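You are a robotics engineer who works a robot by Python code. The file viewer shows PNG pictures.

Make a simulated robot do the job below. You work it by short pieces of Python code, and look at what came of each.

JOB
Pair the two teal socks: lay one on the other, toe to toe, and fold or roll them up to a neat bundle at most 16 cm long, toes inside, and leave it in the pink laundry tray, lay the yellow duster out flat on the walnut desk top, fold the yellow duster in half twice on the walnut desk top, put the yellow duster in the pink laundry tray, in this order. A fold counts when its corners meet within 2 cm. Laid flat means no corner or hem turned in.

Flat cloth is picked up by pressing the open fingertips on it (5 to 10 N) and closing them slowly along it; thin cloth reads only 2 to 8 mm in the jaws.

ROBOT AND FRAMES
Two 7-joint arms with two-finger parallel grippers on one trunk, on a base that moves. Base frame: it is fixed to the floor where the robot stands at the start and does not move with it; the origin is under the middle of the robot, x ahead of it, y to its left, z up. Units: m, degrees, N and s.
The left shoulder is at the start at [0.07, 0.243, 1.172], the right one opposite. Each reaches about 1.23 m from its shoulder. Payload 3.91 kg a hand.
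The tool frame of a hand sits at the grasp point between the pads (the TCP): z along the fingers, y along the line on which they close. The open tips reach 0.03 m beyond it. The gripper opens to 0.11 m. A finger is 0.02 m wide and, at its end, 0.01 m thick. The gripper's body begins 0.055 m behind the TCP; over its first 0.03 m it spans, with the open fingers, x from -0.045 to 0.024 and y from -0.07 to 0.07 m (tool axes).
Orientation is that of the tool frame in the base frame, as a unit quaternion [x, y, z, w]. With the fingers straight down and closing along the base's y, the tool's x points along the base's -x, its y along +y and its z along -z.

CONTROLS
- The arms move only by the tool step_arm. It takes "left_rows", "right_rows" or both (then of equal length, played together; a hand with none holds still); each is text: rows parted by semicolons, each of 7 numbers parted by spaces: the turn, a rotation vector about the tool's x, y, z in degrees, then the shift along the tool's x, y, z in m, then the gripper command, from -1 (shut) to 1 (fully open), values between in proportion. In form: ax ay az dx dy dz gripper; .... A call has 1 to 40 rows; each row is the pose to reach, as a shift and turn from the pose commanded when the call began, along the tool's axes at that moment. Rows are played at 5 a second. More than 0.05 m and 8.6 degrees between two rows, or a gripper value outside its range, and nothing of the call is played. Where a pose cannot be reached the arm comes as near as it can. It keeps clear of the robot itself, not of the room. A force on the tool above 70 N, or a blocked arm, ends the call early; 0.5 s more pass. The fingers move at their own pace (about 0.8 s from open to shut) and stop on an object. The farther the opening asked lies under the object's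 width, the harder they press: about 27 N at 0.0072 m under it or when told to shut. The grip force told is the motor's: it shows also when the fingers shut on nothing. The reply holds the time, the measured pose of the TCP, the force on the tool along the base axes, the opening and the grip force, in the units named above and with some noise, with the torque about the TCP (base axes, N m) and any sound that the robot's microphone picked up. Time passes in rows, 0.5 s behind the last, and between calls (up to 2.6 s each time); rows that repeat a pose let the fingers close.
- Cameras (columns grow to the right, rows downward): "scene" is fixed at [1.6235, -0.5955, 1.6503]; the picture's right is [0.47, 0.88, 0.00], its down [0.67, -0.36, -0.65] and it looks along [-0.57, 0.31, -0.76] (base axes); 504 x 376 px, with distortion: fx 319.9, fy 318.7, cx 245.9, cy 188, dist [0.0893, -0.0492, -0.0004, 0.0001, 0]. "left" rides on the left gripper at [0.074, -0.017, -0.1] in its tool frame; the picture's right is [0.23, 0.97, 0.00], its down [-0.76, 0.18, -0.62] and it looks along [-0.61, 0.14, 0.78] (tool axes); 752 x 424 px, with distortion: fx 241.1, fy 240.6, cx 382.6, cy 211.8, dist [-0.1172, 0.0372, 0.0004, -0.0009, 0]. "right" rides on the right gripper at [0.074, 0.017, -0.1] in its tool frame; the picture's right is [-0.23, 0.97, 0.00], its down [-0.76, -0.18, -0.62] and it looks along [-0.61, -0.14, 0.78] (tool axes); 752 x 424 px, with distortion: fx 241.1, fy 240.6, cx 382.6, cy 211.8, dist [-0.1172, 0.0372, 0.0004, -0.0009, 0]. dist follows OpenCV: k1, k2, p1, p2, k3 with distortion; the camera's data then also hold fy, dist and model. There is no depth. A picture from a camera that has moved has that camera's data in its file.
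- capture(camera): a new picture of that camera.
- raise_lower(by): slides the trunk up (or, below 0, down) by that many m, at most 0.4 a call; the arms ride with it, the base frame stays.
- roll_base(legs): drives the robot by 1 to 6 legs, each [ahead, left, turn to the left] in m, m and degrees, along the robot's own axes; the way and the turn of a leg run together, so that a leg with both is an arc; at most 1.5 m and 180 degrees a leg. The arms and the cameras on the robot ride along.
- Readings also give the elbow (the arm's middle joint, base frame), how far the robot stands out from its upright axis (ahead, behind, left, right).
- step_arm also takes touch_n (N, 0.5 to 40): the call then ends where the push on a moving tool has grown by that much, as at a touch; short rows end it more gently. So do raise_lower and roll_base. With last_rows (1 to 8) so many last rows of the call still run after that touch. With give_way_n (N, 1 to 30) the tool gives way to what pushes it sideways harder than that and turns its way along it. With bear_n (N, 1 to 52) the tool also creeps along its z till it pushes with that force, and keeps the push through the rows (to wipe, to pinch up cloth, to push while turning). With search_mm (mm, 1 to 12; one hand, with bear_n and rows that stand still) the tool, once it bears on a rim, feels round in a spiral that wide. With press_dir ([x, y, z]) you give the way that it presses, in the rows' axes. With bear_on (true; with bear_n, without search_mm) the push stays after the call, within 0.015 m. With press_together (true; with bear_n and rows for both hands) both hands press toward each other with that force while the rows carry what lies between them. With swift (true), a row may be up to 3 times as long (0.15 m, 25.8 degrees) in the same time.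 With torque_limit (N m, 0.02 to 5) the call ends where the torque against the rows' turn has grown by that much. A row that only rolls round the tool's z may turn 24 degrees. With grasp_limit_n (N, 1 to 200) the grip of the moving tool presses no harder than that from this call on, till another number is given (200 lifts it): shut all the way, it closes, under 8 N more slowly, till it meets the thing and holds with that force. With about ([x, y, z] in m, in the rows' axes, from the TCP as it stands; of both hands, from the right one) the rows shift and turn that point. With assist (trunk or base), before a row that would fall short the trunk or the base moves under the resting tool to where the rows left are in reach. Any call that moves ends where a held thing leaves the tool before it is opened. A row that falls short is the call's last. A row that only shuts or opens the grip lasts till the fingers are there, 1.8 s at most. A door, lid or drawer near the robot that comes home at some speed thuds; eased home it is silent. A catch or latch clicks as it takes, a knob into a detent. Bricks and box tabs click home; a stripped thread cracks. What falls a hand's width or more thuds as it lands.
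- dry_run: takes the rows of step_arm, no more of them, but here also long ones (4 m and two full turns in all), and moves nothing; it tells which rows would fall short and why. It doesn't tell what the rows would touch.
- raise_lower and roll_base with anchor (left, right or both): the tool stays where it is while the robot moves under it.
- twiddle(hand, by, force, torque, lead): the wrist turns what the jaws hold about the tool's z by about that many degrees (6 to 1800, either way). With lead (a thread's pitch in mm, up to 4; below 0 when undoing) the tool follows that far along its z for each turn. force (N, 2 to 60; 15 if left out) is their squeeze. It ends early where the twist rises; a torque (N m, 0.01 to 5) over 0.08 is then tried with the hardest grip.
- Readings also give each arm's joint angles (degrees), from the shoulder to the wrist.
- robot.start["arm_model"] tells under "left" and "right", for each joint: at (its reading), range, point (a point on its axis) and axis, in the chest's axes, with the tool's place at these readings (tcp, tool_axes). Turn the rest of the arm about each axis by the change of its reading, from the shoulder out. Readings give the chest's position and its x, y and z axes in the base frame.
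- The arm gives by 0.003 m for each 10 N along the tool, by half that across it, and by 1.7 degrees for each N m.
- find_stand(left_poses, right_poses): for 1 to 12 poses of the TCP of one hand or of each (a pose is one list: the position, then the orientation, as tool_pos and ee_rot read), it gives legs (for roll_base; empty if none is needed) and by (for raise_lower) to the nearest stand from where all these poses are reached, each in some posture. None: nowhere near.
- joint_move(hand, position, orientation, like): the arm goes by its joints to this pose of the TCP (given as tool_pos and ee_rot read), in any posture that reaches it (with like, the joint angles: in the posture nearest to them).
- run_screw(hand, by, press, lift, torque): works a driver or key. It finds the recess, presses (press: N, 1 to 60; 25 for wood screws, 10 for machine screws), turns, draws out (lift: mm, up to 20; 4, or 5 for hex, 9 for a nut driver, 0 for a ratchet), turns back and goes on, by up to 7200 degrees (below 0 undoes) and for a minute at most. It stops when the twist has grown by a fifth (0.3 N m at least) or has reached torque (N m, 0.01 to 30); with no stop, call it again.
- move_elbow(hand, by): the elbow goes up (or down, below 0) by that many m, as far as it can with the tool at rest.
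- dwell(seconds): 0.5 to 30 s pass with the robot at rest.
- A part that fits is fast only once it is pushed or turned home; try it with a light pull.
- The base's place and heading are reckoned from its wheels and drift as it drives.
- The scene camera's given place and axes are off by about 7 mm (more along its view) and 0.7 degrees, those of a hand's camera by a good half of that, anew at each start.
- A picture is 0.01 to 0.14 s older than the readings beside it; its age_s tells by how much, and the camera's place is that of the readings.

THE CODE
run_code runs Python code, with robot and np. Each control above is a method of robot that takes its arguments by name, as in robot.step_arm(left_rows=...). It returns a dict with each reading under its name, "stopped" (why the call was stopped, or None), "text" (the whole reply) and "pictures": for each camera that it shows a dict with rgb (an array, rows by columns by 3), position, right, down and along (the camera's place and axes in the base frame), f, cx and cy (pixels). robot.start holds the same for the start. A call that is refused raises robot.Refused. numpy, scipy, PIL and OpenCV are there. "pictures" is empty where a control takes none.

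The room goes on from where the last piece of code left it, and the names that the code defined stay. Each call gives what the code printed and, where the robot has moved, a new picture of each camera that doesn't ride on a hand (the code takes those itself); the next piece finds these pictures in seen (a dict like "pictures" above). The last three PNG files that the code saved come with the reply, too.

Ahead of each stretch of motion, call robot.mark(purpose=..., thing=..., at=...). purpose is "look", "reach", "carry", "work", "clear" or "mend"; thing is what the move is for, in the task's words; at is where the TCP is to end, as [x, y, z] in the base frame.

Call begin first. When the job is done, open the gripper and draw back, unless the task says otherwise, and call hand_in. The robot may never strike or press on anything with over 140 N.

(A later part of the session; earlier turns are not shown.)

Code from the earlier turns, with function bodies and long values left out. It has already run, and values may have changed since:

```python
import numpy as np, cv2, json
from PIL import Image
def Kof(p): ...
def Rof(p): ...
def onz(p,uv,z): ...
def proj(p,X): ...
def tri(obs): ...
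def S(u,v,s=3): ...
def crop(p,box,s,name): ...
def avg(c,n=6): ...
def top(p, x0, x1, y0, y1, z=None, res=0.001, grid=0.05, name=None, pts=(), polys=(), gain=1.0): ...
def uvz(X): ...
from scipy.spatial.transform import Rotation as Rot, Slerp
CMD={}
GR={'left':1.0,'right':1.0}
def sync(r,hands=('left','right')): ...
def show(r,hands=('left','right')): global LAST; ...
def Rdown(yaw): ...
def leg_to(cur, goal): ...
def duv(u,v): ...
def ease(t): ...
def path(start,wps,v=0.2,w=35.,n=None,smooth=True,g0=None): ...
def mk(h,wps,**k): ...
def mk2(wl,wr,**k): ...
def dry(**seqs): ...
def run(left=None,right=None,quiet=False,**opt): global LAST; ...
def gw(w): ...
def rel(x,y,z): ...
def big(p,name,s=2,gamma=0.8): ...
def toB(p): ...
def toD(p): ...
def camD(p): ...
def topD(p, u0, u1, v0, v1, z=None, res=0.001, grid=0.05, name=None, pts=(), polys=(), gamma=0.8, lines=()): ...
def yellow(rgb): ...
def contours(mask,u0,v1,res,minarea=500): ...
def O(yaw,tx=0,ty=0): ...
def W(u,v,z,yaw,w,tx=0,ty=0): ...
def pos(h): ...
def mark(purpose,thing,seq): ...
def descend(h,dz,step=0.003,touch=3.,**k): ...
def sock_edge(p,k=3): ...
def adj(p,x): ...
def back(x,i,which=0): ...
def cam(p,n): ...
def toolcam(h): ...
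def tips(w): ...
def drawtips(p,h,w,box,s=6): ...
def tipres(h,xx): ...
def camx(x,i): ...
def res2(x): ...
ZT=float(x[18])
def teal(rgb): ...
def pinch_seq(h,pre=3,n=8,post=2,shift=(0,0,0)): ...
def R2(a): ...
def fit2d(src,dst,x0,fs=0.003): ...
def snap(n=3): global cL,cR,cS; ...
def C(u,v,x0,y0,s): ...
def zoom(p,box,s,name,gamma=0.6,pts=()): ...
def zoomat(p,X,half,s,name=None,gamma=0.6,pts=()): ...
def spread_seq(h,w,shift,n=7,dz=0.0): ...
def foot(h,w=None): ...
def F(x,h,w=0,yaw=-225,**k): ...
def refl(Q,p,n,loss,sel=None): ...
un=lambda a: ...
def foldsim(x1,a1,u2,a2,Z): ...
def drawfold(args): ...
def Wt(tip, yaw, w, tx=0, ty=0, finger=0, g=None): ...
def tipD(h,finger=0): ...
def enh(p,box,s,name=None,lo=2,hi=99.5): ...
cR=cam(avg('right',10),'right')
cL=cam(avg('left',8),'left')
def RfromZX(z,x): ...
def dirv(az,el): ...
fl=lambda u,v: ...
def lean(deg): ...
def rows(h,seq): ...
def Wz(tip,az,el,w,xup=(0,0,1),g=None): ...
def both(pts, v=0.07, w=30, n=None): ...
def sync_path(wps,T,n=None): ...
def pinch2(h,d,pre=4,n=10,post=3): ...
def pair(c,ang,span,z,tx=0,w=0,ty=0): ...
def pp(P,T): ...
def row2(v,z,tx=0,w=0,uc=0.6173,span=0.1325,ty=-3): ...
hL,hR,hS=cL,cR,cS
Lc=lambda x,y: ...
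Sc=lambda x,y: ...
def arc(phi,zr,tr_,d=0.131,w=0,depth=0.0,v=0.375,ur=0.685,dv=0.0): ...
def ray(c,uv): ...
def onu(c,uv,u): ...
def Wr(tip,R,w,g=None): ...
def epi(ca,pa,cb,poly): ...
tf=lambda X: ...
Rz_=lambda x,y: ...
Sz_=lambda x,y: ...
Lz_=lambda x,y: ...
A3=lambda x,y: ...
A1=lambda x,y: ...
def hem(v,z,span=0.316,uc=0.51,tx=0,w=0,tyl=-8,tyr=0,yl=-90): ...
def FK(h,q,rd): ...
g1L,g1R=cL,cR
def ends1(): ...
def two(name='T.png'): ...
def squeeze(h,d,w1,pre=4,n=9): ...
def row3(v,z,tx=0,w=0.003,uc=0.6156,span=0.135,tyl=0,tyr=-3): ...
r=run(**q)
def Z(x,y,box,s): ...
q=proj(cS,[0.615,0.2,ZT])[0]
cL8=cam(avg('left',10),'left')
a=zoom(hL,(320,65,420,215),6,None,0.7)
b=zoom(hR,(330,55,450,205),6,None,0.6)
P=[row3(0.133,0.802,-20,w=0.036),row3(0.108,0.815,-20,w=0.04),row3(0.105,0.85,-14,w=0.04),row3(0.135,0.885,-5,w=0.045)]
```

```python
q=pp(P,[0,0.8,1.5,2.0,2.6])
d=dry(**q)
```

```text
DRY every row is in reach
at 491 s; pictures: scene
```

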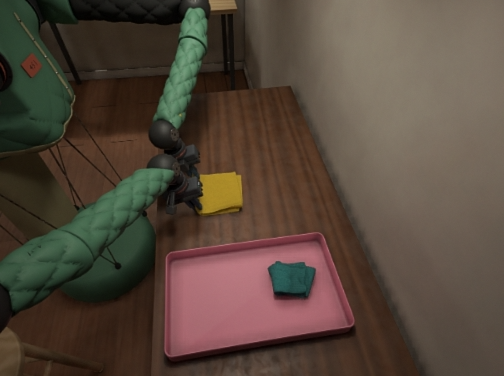

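```python
robot.mark(purpose='clear',thing='yellow duster',at=[round(float(x),4) for x in q['left'][-1][0]])
r=run(**q)
print(toD(np.array(r['left_elbow'])),toD(np.array(r['right_elbow'])))
snap(4)
big(cL,'L.png',2,1.2); big(cR,'R.png',2,0.8)
zoomat(cS,[0.615,0.2,ZT],70,7,'S.png',0.8)
```

```text
t 495.2 stopped: None | base [0.4954, -0.8486, 71.3]
  left [0.8668, -0.3945, 0.9103] F [0.2, -0.3, -1.3] w 0.0445 g 0.1 q [89.6, 8.1, -102.8, 112.0, 79.4, -79.4, 14.9] elb [0.4243, -0.1791, 1.2109]
  right [0.9994, -0.4408, 0.9124] F [-0.6, 0.8, -1.1] w 0.0448 g 0.1 q [90.8, 74.7, -106.5, 133.8, -104.2, 73.4, 151.6] elb [1.291, -0.857, 1.2139]
   ["left joints allow a turn about the tool's z of: [180.0, -170.0]", "right joints allow a turn about the tool's z of: [20.0, -320.0]", 'stops so far: 1']
[0.05845337 0.19017118 1.2109    ] [ 1.09972156 -0.16546608  1.2139    ]
at 495 s; pictures: scene, L.png, R.png, S.png
```

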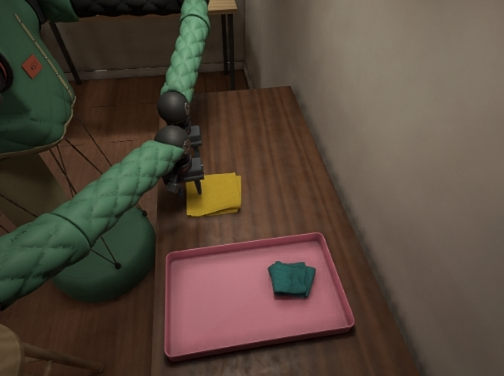

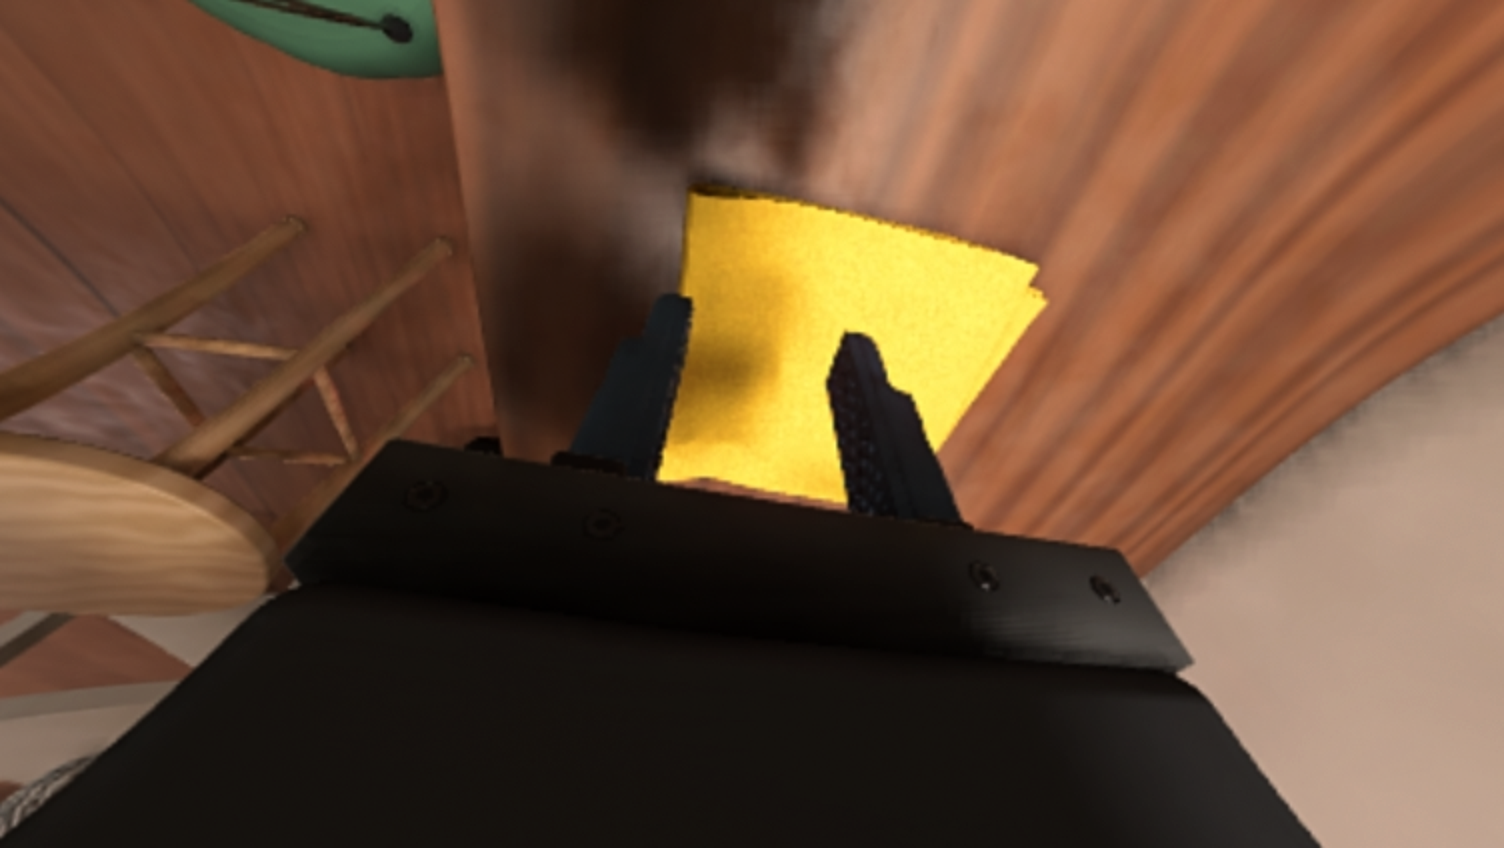

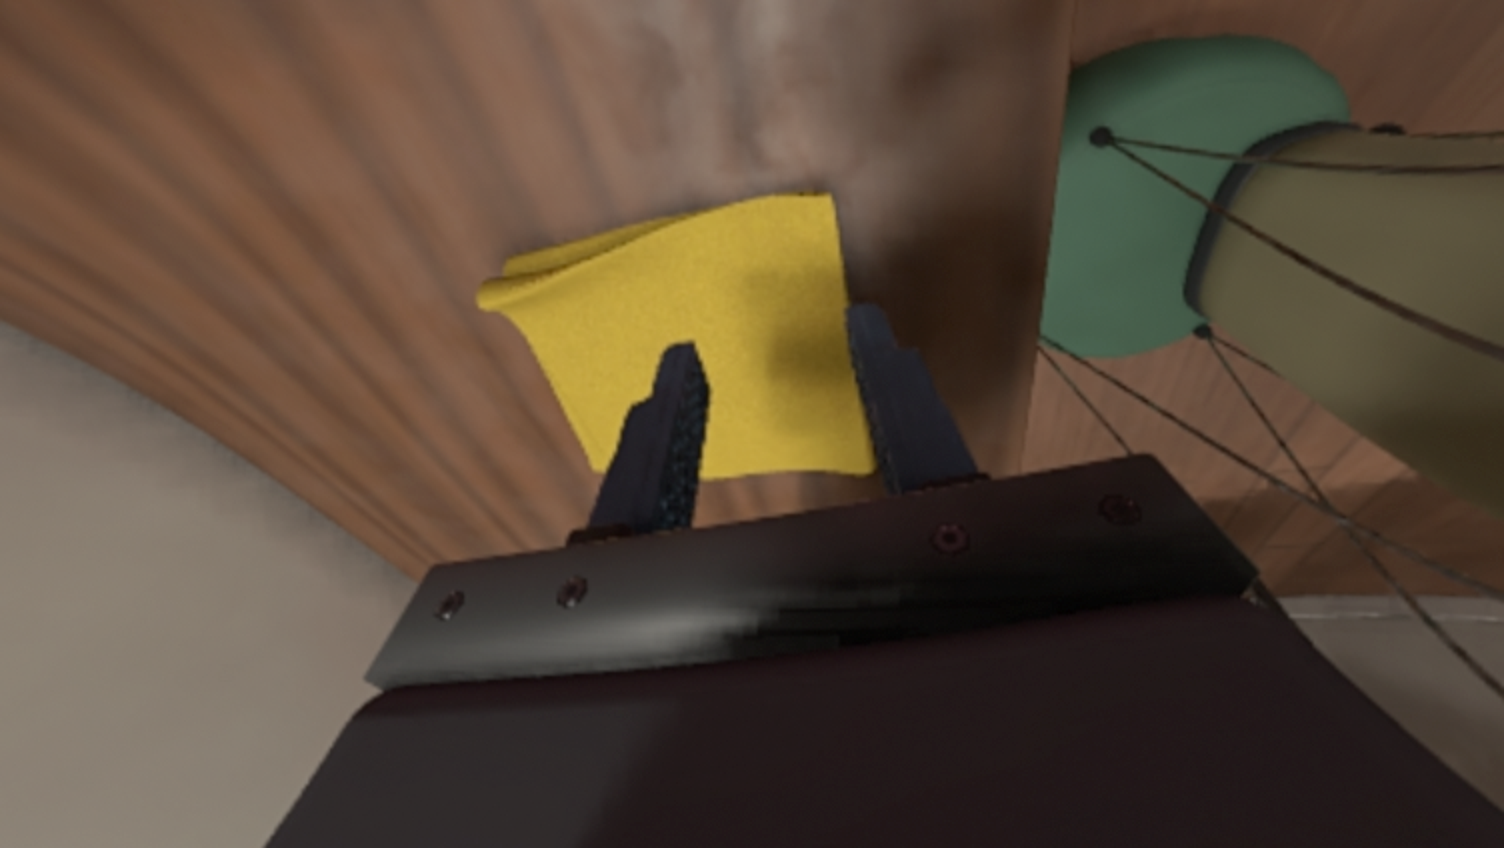

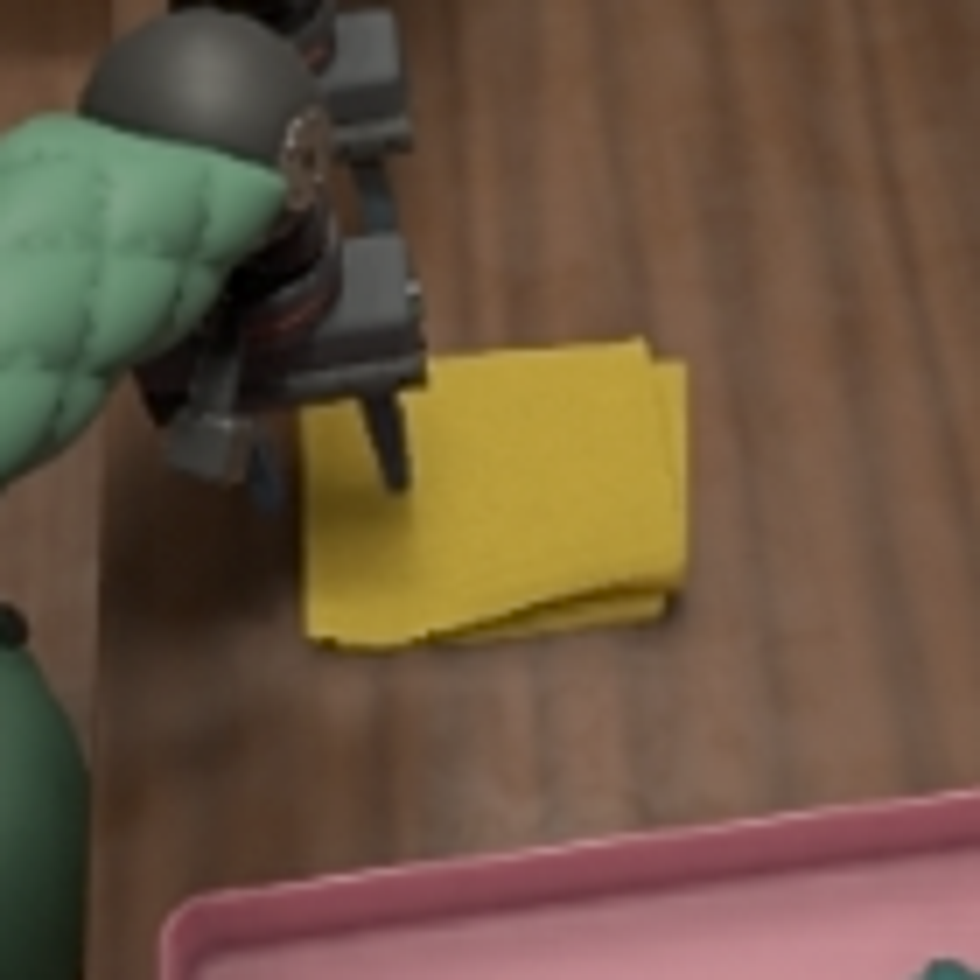

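```python
cL=cam(avg('left',8),'left'); k1L,k1R,k1S=cL,cR,cS
topD(cL,0.49,0.62,0.08,0.33,z=ZT+0.005,res=0.00025,gamma=1.6,grid=0.01); a=topD.im
topD(cR,0.60,0.74,0.08,0.33,z=ZT+0.005,res=0.00025,gamma=0.8,grid=0.01); b=topD.im
Image.fromarray(np.hstack([a,b])).save('A.png')
zoom(cL,(485,115,535,165),18,'B.png',2.0)
zoom(cL,(335,80,445,130),11,'C.png',0.9)
print(cL['position'],cR['position'])
```

```text
[0.4753121  0.10945711 1.00942055] [0.767229   0.10762673 1.00733606]
at 495 s; pictures: A.png, B.png, C.png
```

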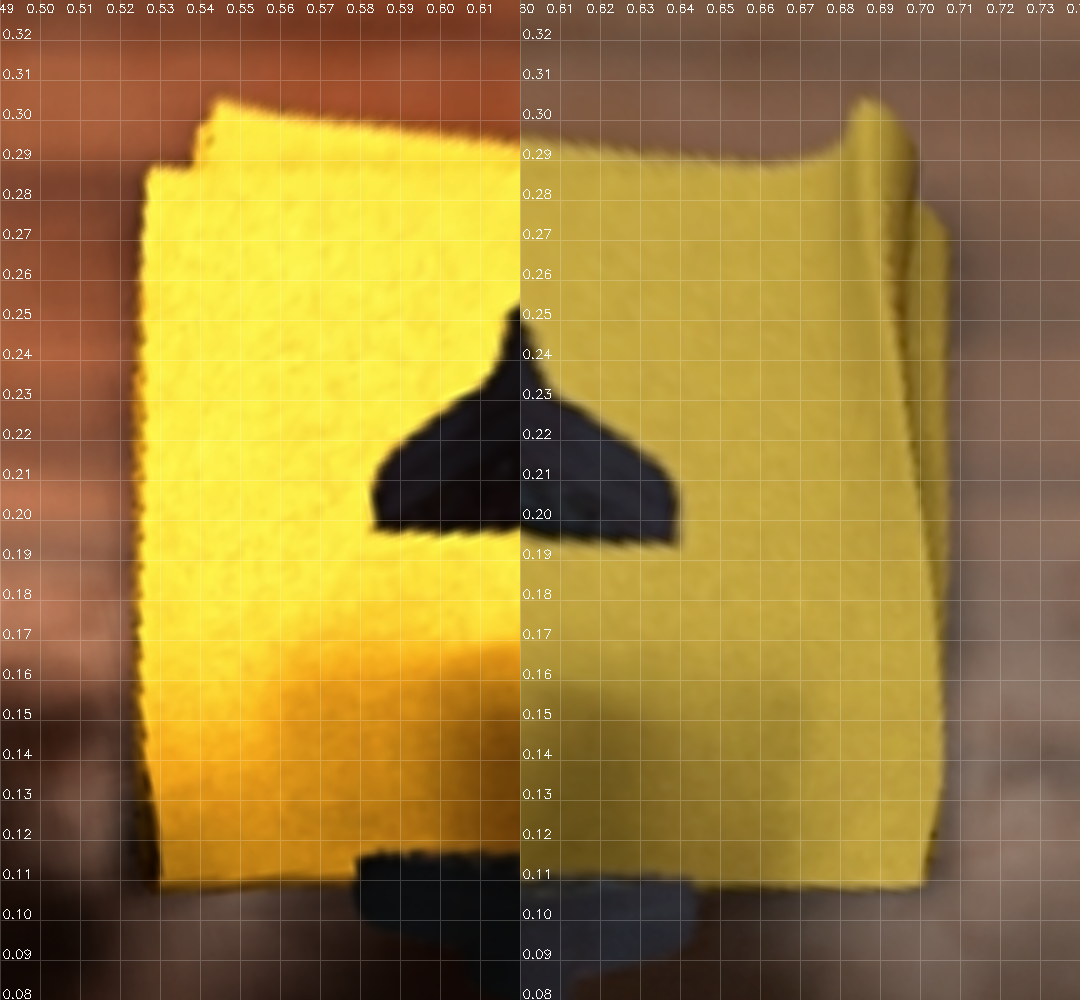

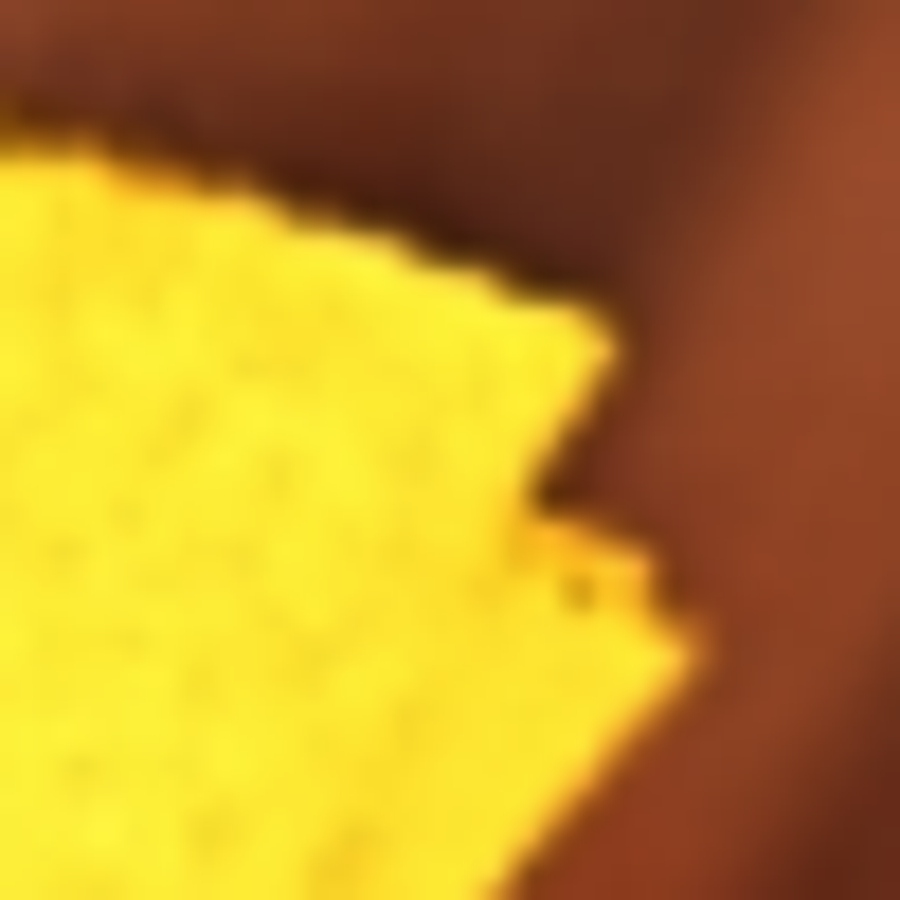

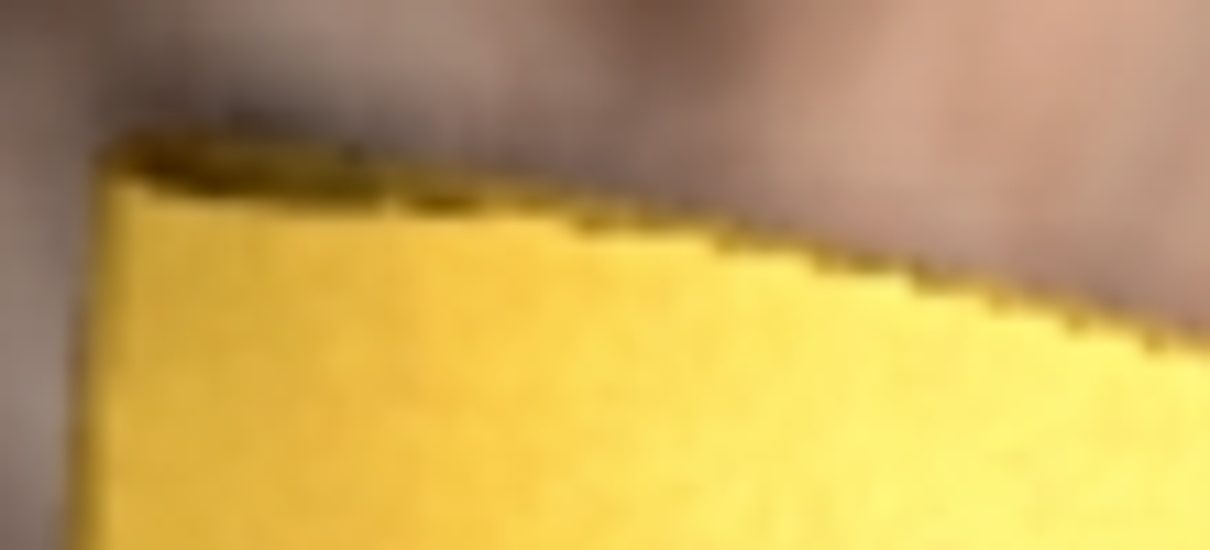

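```python
def PQ(Pa,Qa,z):
    Pa=np.array(Pa,float);Qa=np.array(Qa,float); d=Qa-Pa; w=np.linalg.norm(d); al=np.degrees(np.arctan2(d[1],d[0]))
    n=np.array([-d[1],d[0]])/w; c=(Pa+Qa)/2+0.01*n
    return Wt([c[0],c[1],z],al-180,w),al,w
Pa=[0.5305,0.272]; Qa=[0.559,0.295]
wp,al,w=PQ(Pa,Qa,ZT+0.022); print(al,w)
mid=PQ(np.array(Pa)+[0.002,-0.03],np.array(Qa)+[0.002,-0.03],ZT+0.06)[0]
mid=(mid[0],O(-128),mid[2])
seq=mk('left',[mid,wp],v=0.16)
dry(left=seq)
mark('mend','yellow duster corners',seq)
r=run(left=seq); print(toD(np.array(r['left_elbow'])))
cL=cam(avg('left',6),'left'); big(cL,'L.png',2,1.3)
topD(cL,0.49,0.60,0.23,0.34,z=ZT+0.004,res=0.000125,gamma=1.6,grid=0.01,polys=foot('left'),name='A.png')
```

```text
38.904138455404066 0.036623080154460017
DRY every row is in reach
t 497.7 stopped: None | base [0.4954, -0.8486, 71.3]
  left [0.9095, -0.2417, 0.8316] F [0.6, -0.5, 0.5] w 0.0365 g 0.0 q [84.5, 7.9, -105.0, 90.0, 83.7, -74.2, -57.6] elb [0.4262, -0.1797, 1.1684]
   ["left joints allow a turn about the tool's z of: [110.0, -230.0]", 'stops so far: 1']
[0.06044504 0.19022849 1.1684    ]
at 498 s; pictures: scene, L.png, A.png
```

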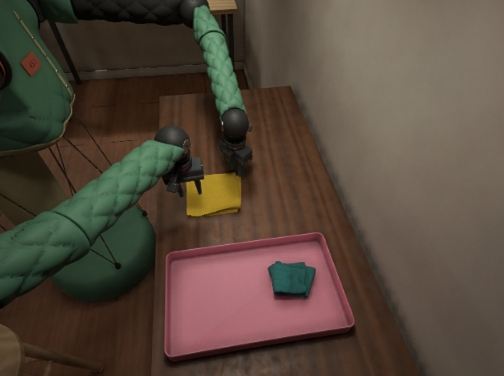

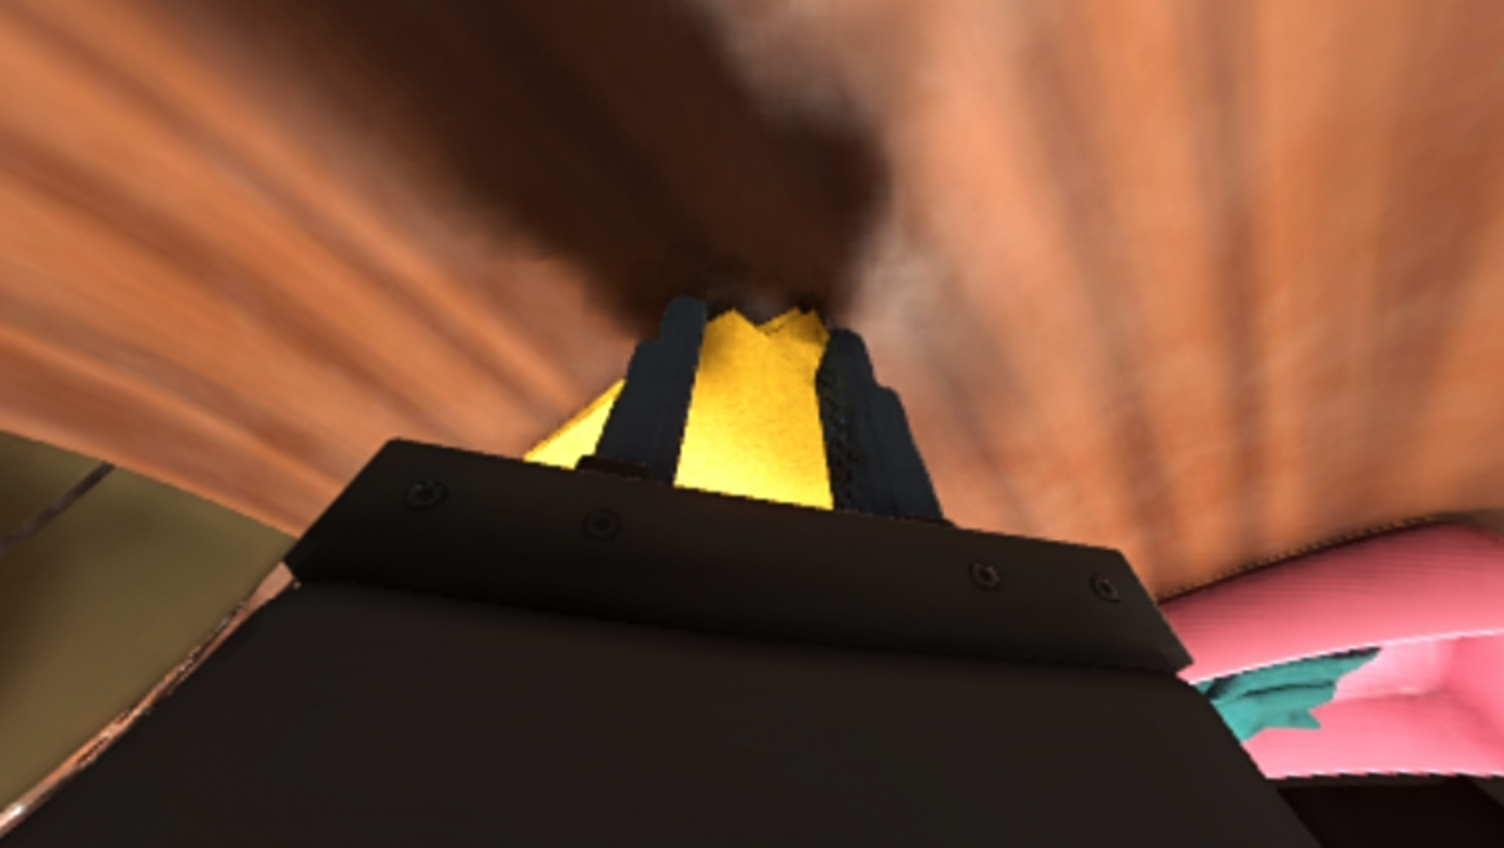

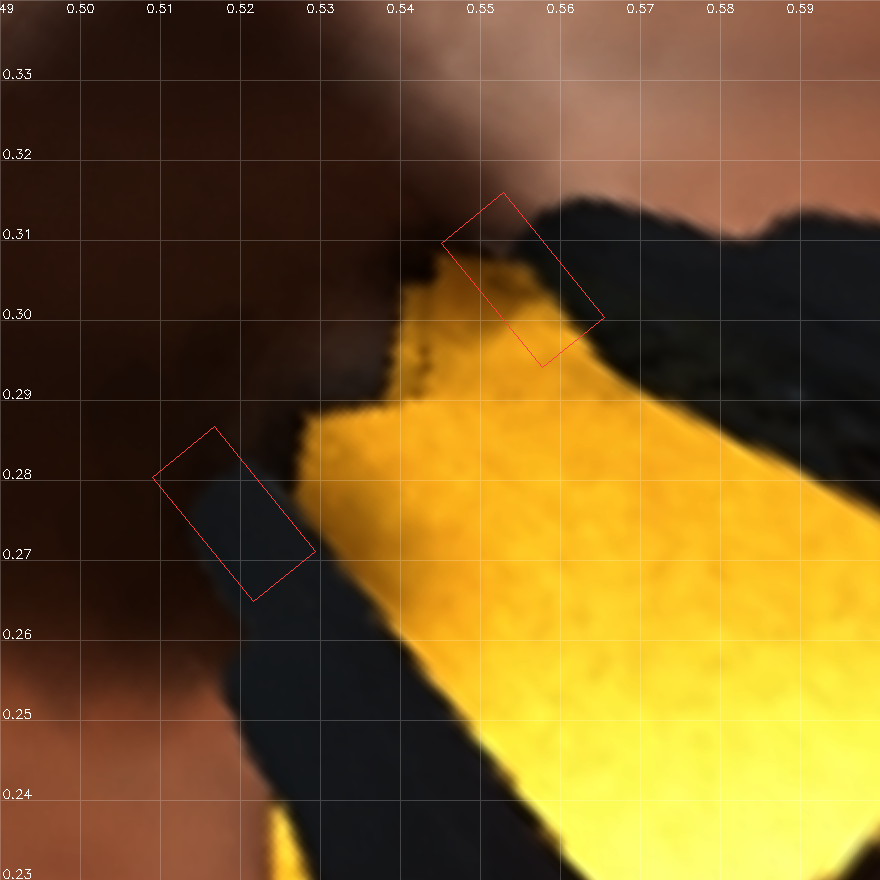

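```python
k2L=cL
topD(cL,0.49,0.60,0.23,0.34,z=tipD('left')[2],res=0.000125,gamma=0.5,grid=0.01,polys=foot('left'),name='A.png')
zoom(cL,(340,135,430,185),14,'B.png',0.8)
print(tipD('left'),cL['position'])
```

```text
[0.53723974 0.29041818 0.80160006] [0.48071926 0.3374974  0.92979944]
at 498 s; pictures: A.png, B.png
```

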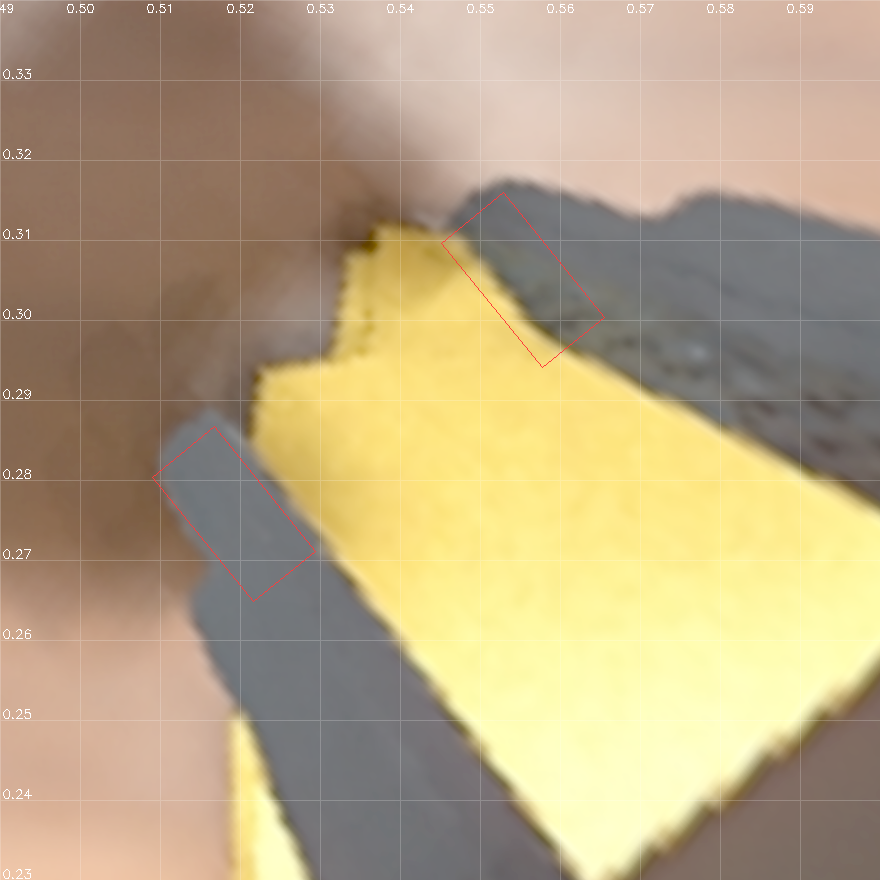

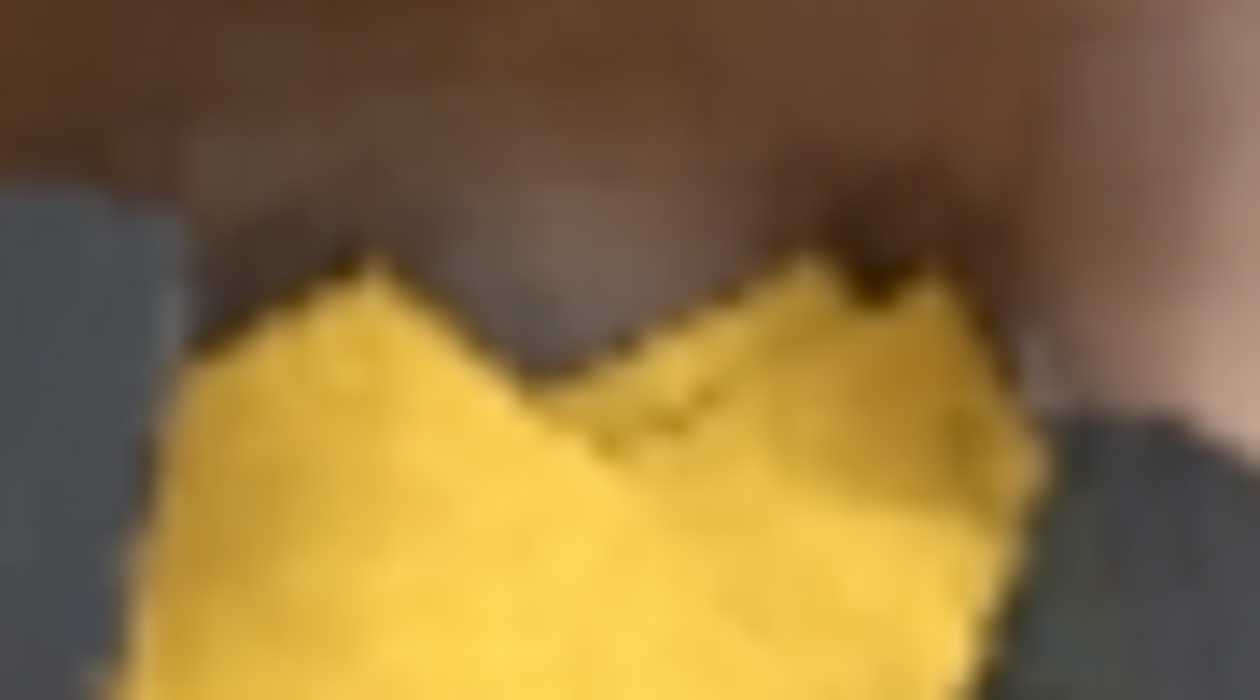

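```python
topD(g1L,0.28,0.78,0.02,0.28,z=ZT+0.001,res=0.0005,gamma=1.2,grid=0.02); a=topD.im
topD(g1R,0.28,0.78,0.28,0.54,z=ZT+0.001,res=0.0005,gamma=0.8,grid=0.02); b=topD.im
Image.fromarray(np.vstack([b,a])).save('A.png')
cS=cam(avg('scene',6),'scene'); zoomat(cS,[0.615,0.2,ZT],50,10,'S.png',0.8)
```

```text
at 498 s; pictures: A.png, S.png
```

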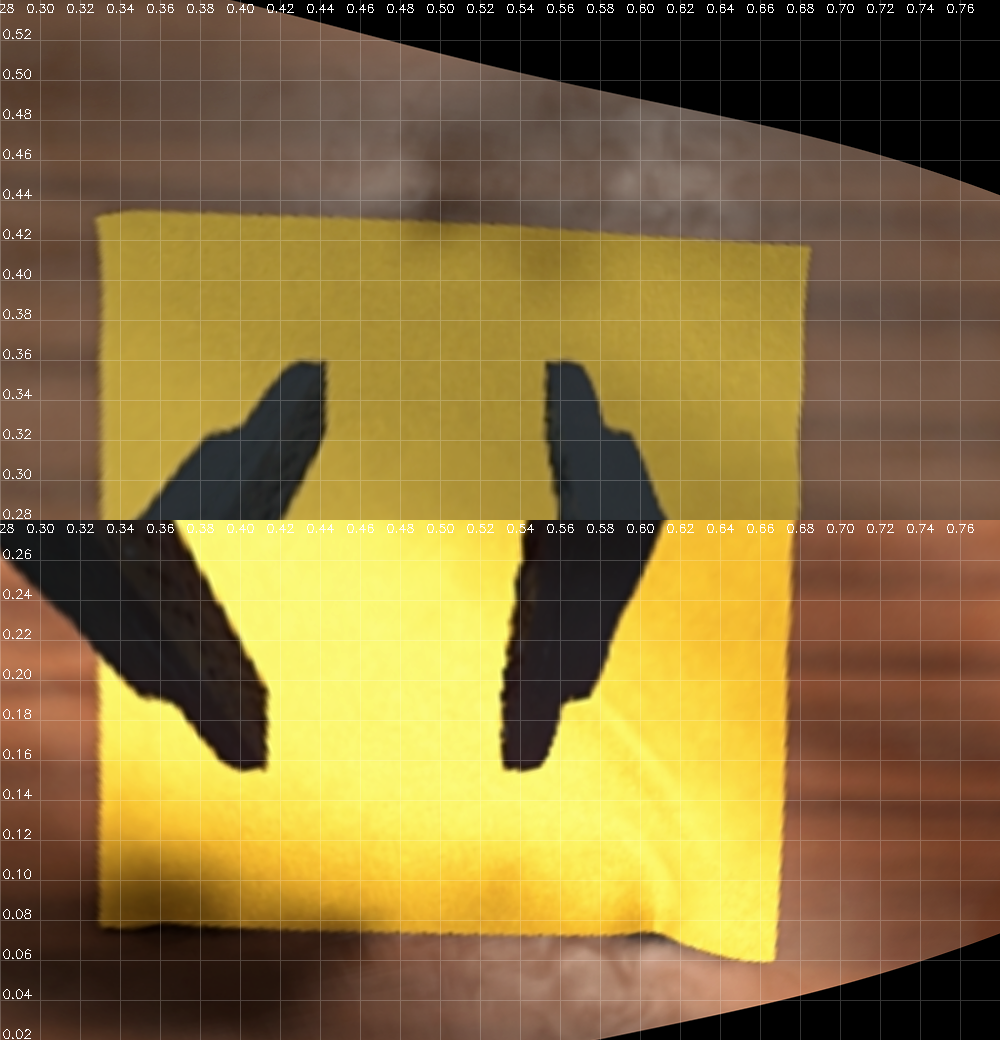

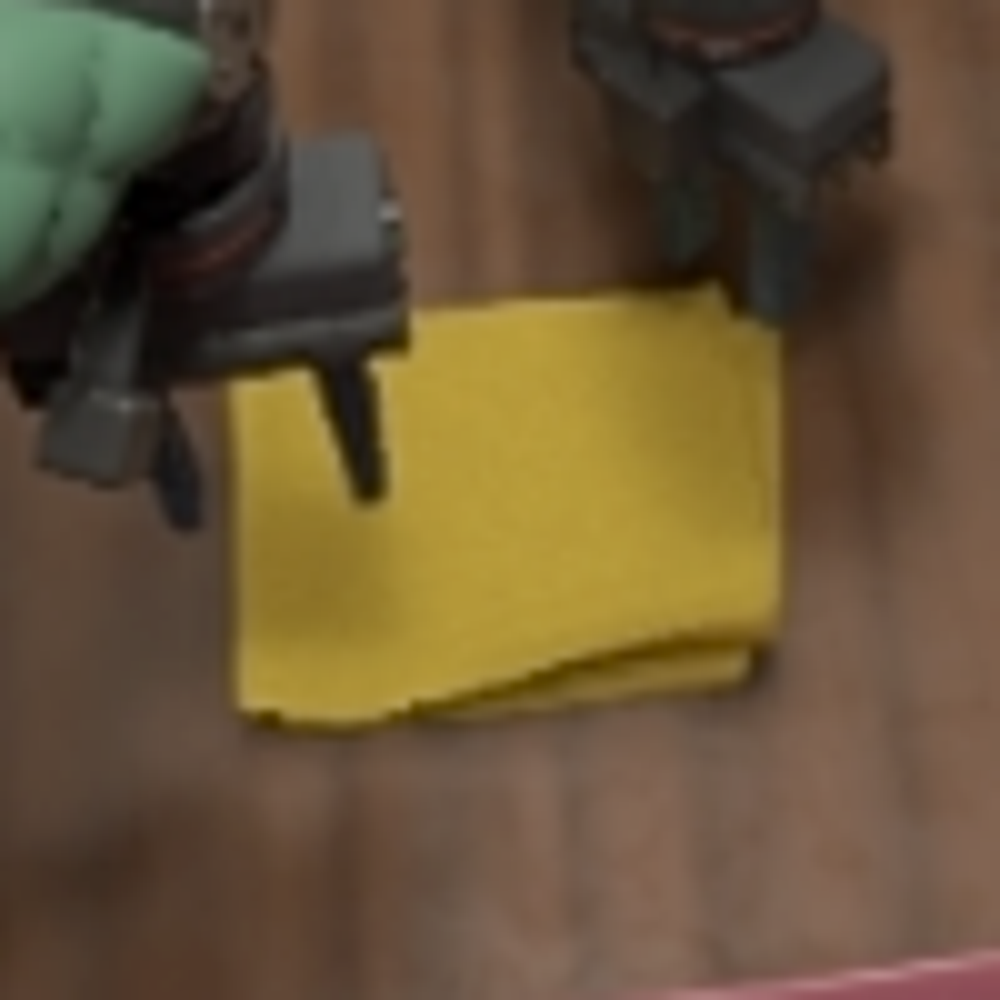

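```python
Pa=np.array([0.5345,0.266]); Qa=np.array([0.558,0.2935])
w1,al,w=PQ(Pa,Qa,ZT+0.010); print(al,w)
g0=GR['left']
w1=(w1[0],w1[1],g0); w2=(PQ(Pa,Qa,ZT-0.002)[0][0],w1[1],g0)
p0,R0=CMD['left']; sl=Slerp([0,1],Rot.concatenate([R0,w1[1]]))
seq=[(p0+(w1[0]-p0)*t,sl(t),g0) for t in (0.33,0.67,1.0)]+[(w1[0]+(w2[0]-w1[0])*t,w1[1],g0) for t in np.linspace(0,1,6)[1:]]
mark('mend','yellow duster corners',seq)
r=run(left=seq,touch_n=3.0); print(tipD('left'))
cL=cam(avg('left',4),'left')
topD(cL,0.49,0.60,0.23,0.34,z=ZT+0.003,res=0.000125,gamma=0.7,grid=0.01,polys=foot('left'),name='A.png')
```

```text
49.4846060095445 0.036173194495371874
t 499.7 stopped: stopped in row 8 (left hand): the force on the tool changed by as much as was asked; the commanded pose now lies on the row's line, as far along as the tool got | base [0.4954, -0.8486, 71.3]
  left [0.9085, -0.2447, 0.8141] F [0.4, -0.8, 2.1] w 0.0365 g 0.0 q [82.9, 7.8, -104.9, 89.5, 82.4, -74.1, -47.5] elb [0.4264, -0.1827, 1.152]
   ["left joints allow a turn about the tool's z of: [120.0, -220.0]", 'stops so far: 1', "stopped in row 8 (left hand): the force on the tool changed by as much as was asked; the commanded pose now lies on the row's line, as far along as the tool got"]
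[0.53713889 0.28715564 0.78410078]
at 500 s; pictures: scene, A.png
```

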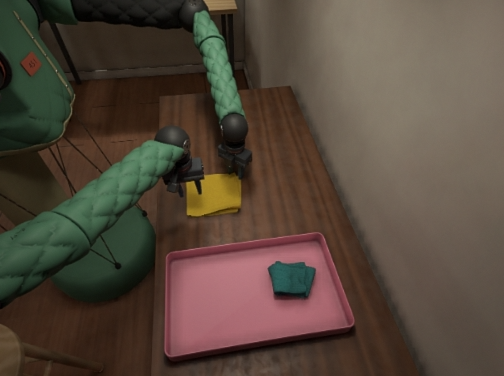

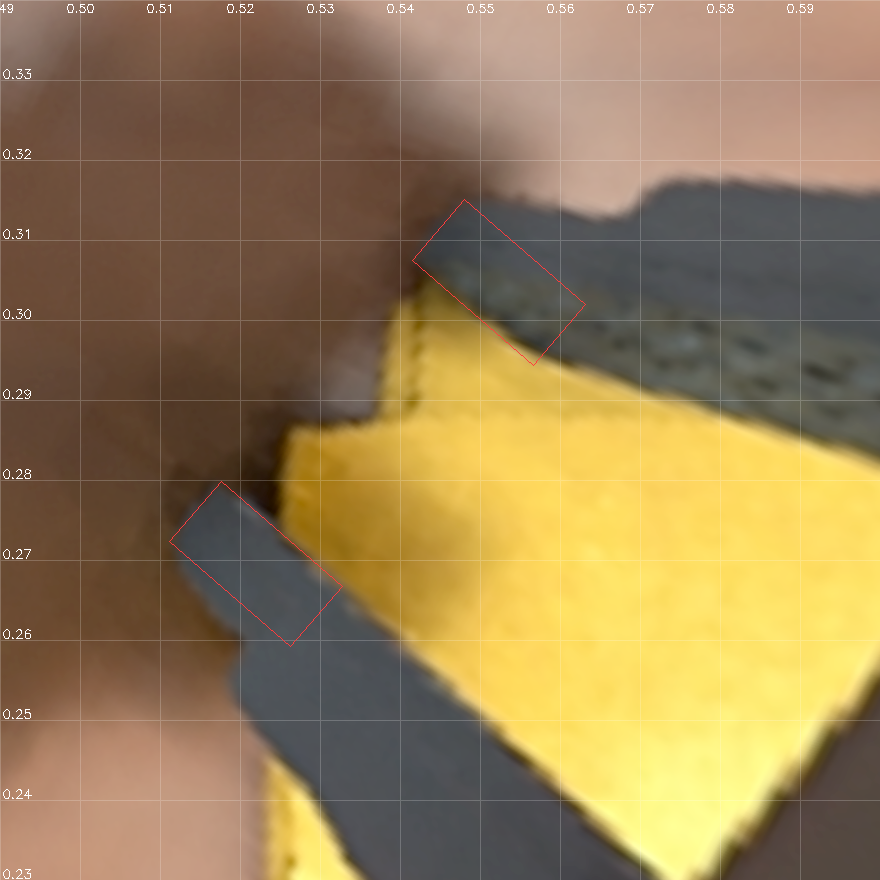

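```python
dvec=(Qa-Pa)/np.linalg.norm(Qa-Pa)
p,R=CMD['left']
seq=[(p,R,GR['left'])]*2+spread_seq('left',0.0365-0.017,-dvec*0.0085,n=5)
seq+= [seq[-1]]*2
mark('mend','yellow duster corners',seq)
r=run(left=seq,bear_n=5.0); print(tipD('left'))
cL=cam(avg('left',4),'left')
topD(cL,0.49,0.60,0.23,0.34,z=ZT+0.003,res=0.000125,gamma=0.7,grid=0.01,polys=foot('left'),name='A.png')
big(cL,'L.png',2,1.0)
cS=cam(avg('scene',4),'scene'); zoomat(cS,[0.615,0.2,ZT],50,10,'S.png',0.8)
```

```text
t 502.5 stopped: None | base [0.4953, -0.8487, 71.3]
  left [0.9022, -0.2497, 0.8131] F [0.1, -1.0, 6.8] w 0.0194 g 0.5 q [82.6, 8.6, -104.8, 90.8, 82.0, -73.9, -46.6] elb [0.4189, -0.1832, 1.1508]
   ["left joints allow a turn about the tool's z of: [120.0, -220.0]", 'stops so far: 1']
[0.53312571 0.28030788 0.78310048]
at 503 s; pictures: scene, A.png, L.png, S.png
```

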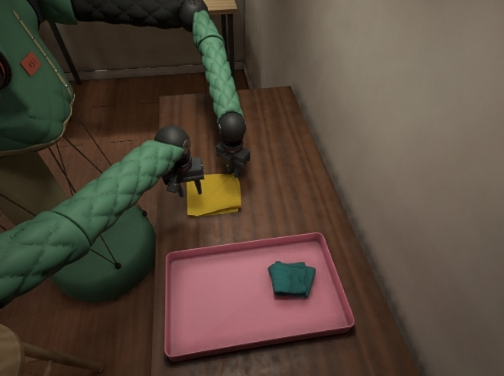

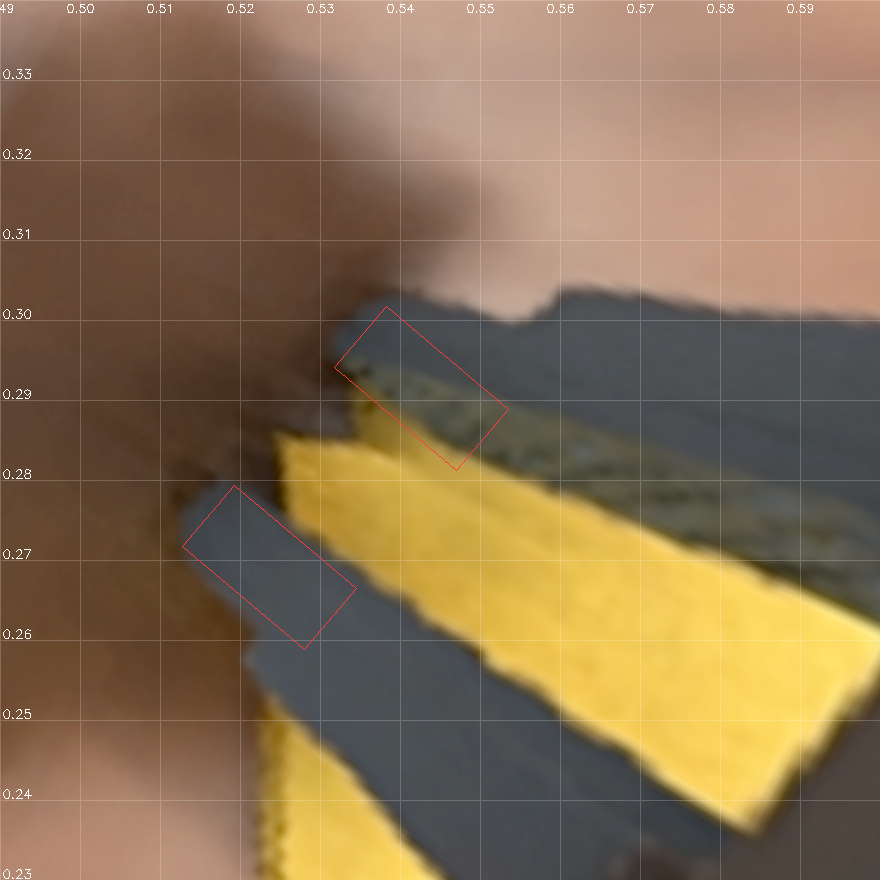

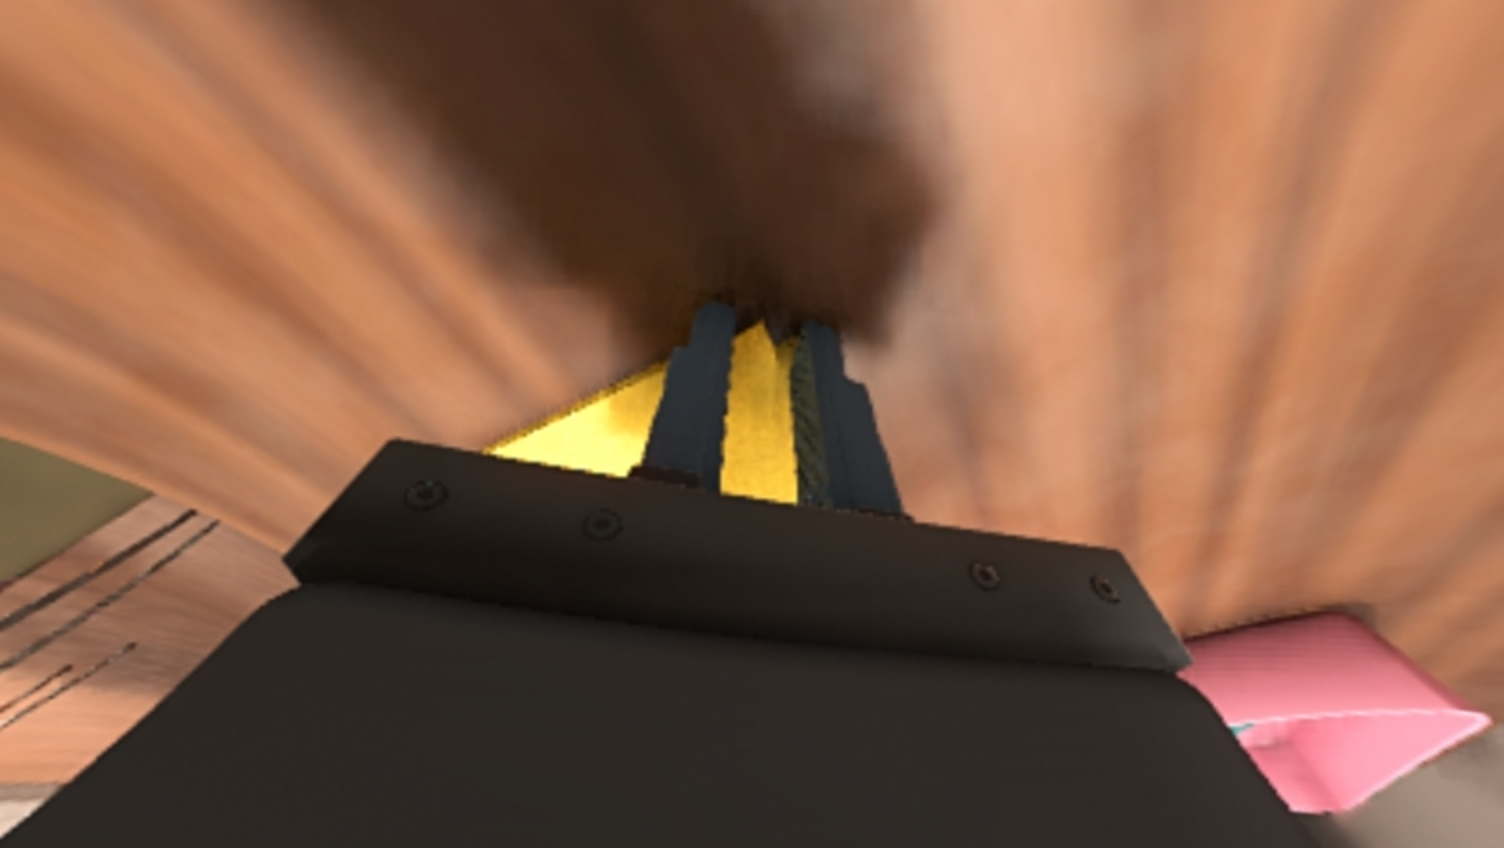

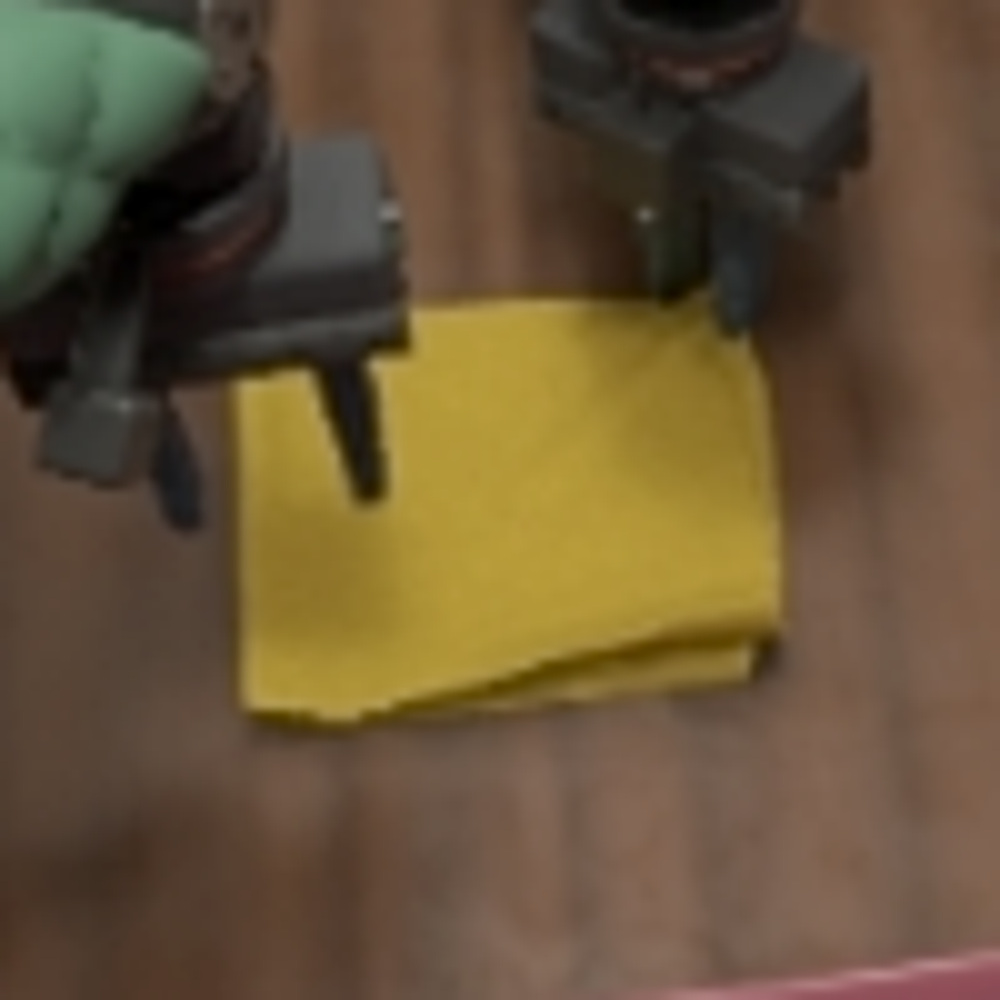

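```python
cR=cam(avg('right',8),'right'); cS=cam(avg('scene',10),'scene')
zoom(cR,(225,80,455,255),5,'A.png',0.8)
im=zoomat(cS,[0.615,0.2,ZT],42,12,None,1.0).astype(float)
g=np.clip((im[...,0]-130)/(200-130),0,1); Image.fromarray((255*g).astype(np.uint8)).save('S.png')
im=zoom(cR,(225,80,455,255),5,None,1.0).astype(float)
g=np.clip((im[...,0]-120)/(200-120),0,1); Image.fromarray((255*g).astype(np.uint8)).save('B.png')
```

```text
at 503 s; pictures: A.png, S.png, B.png
```

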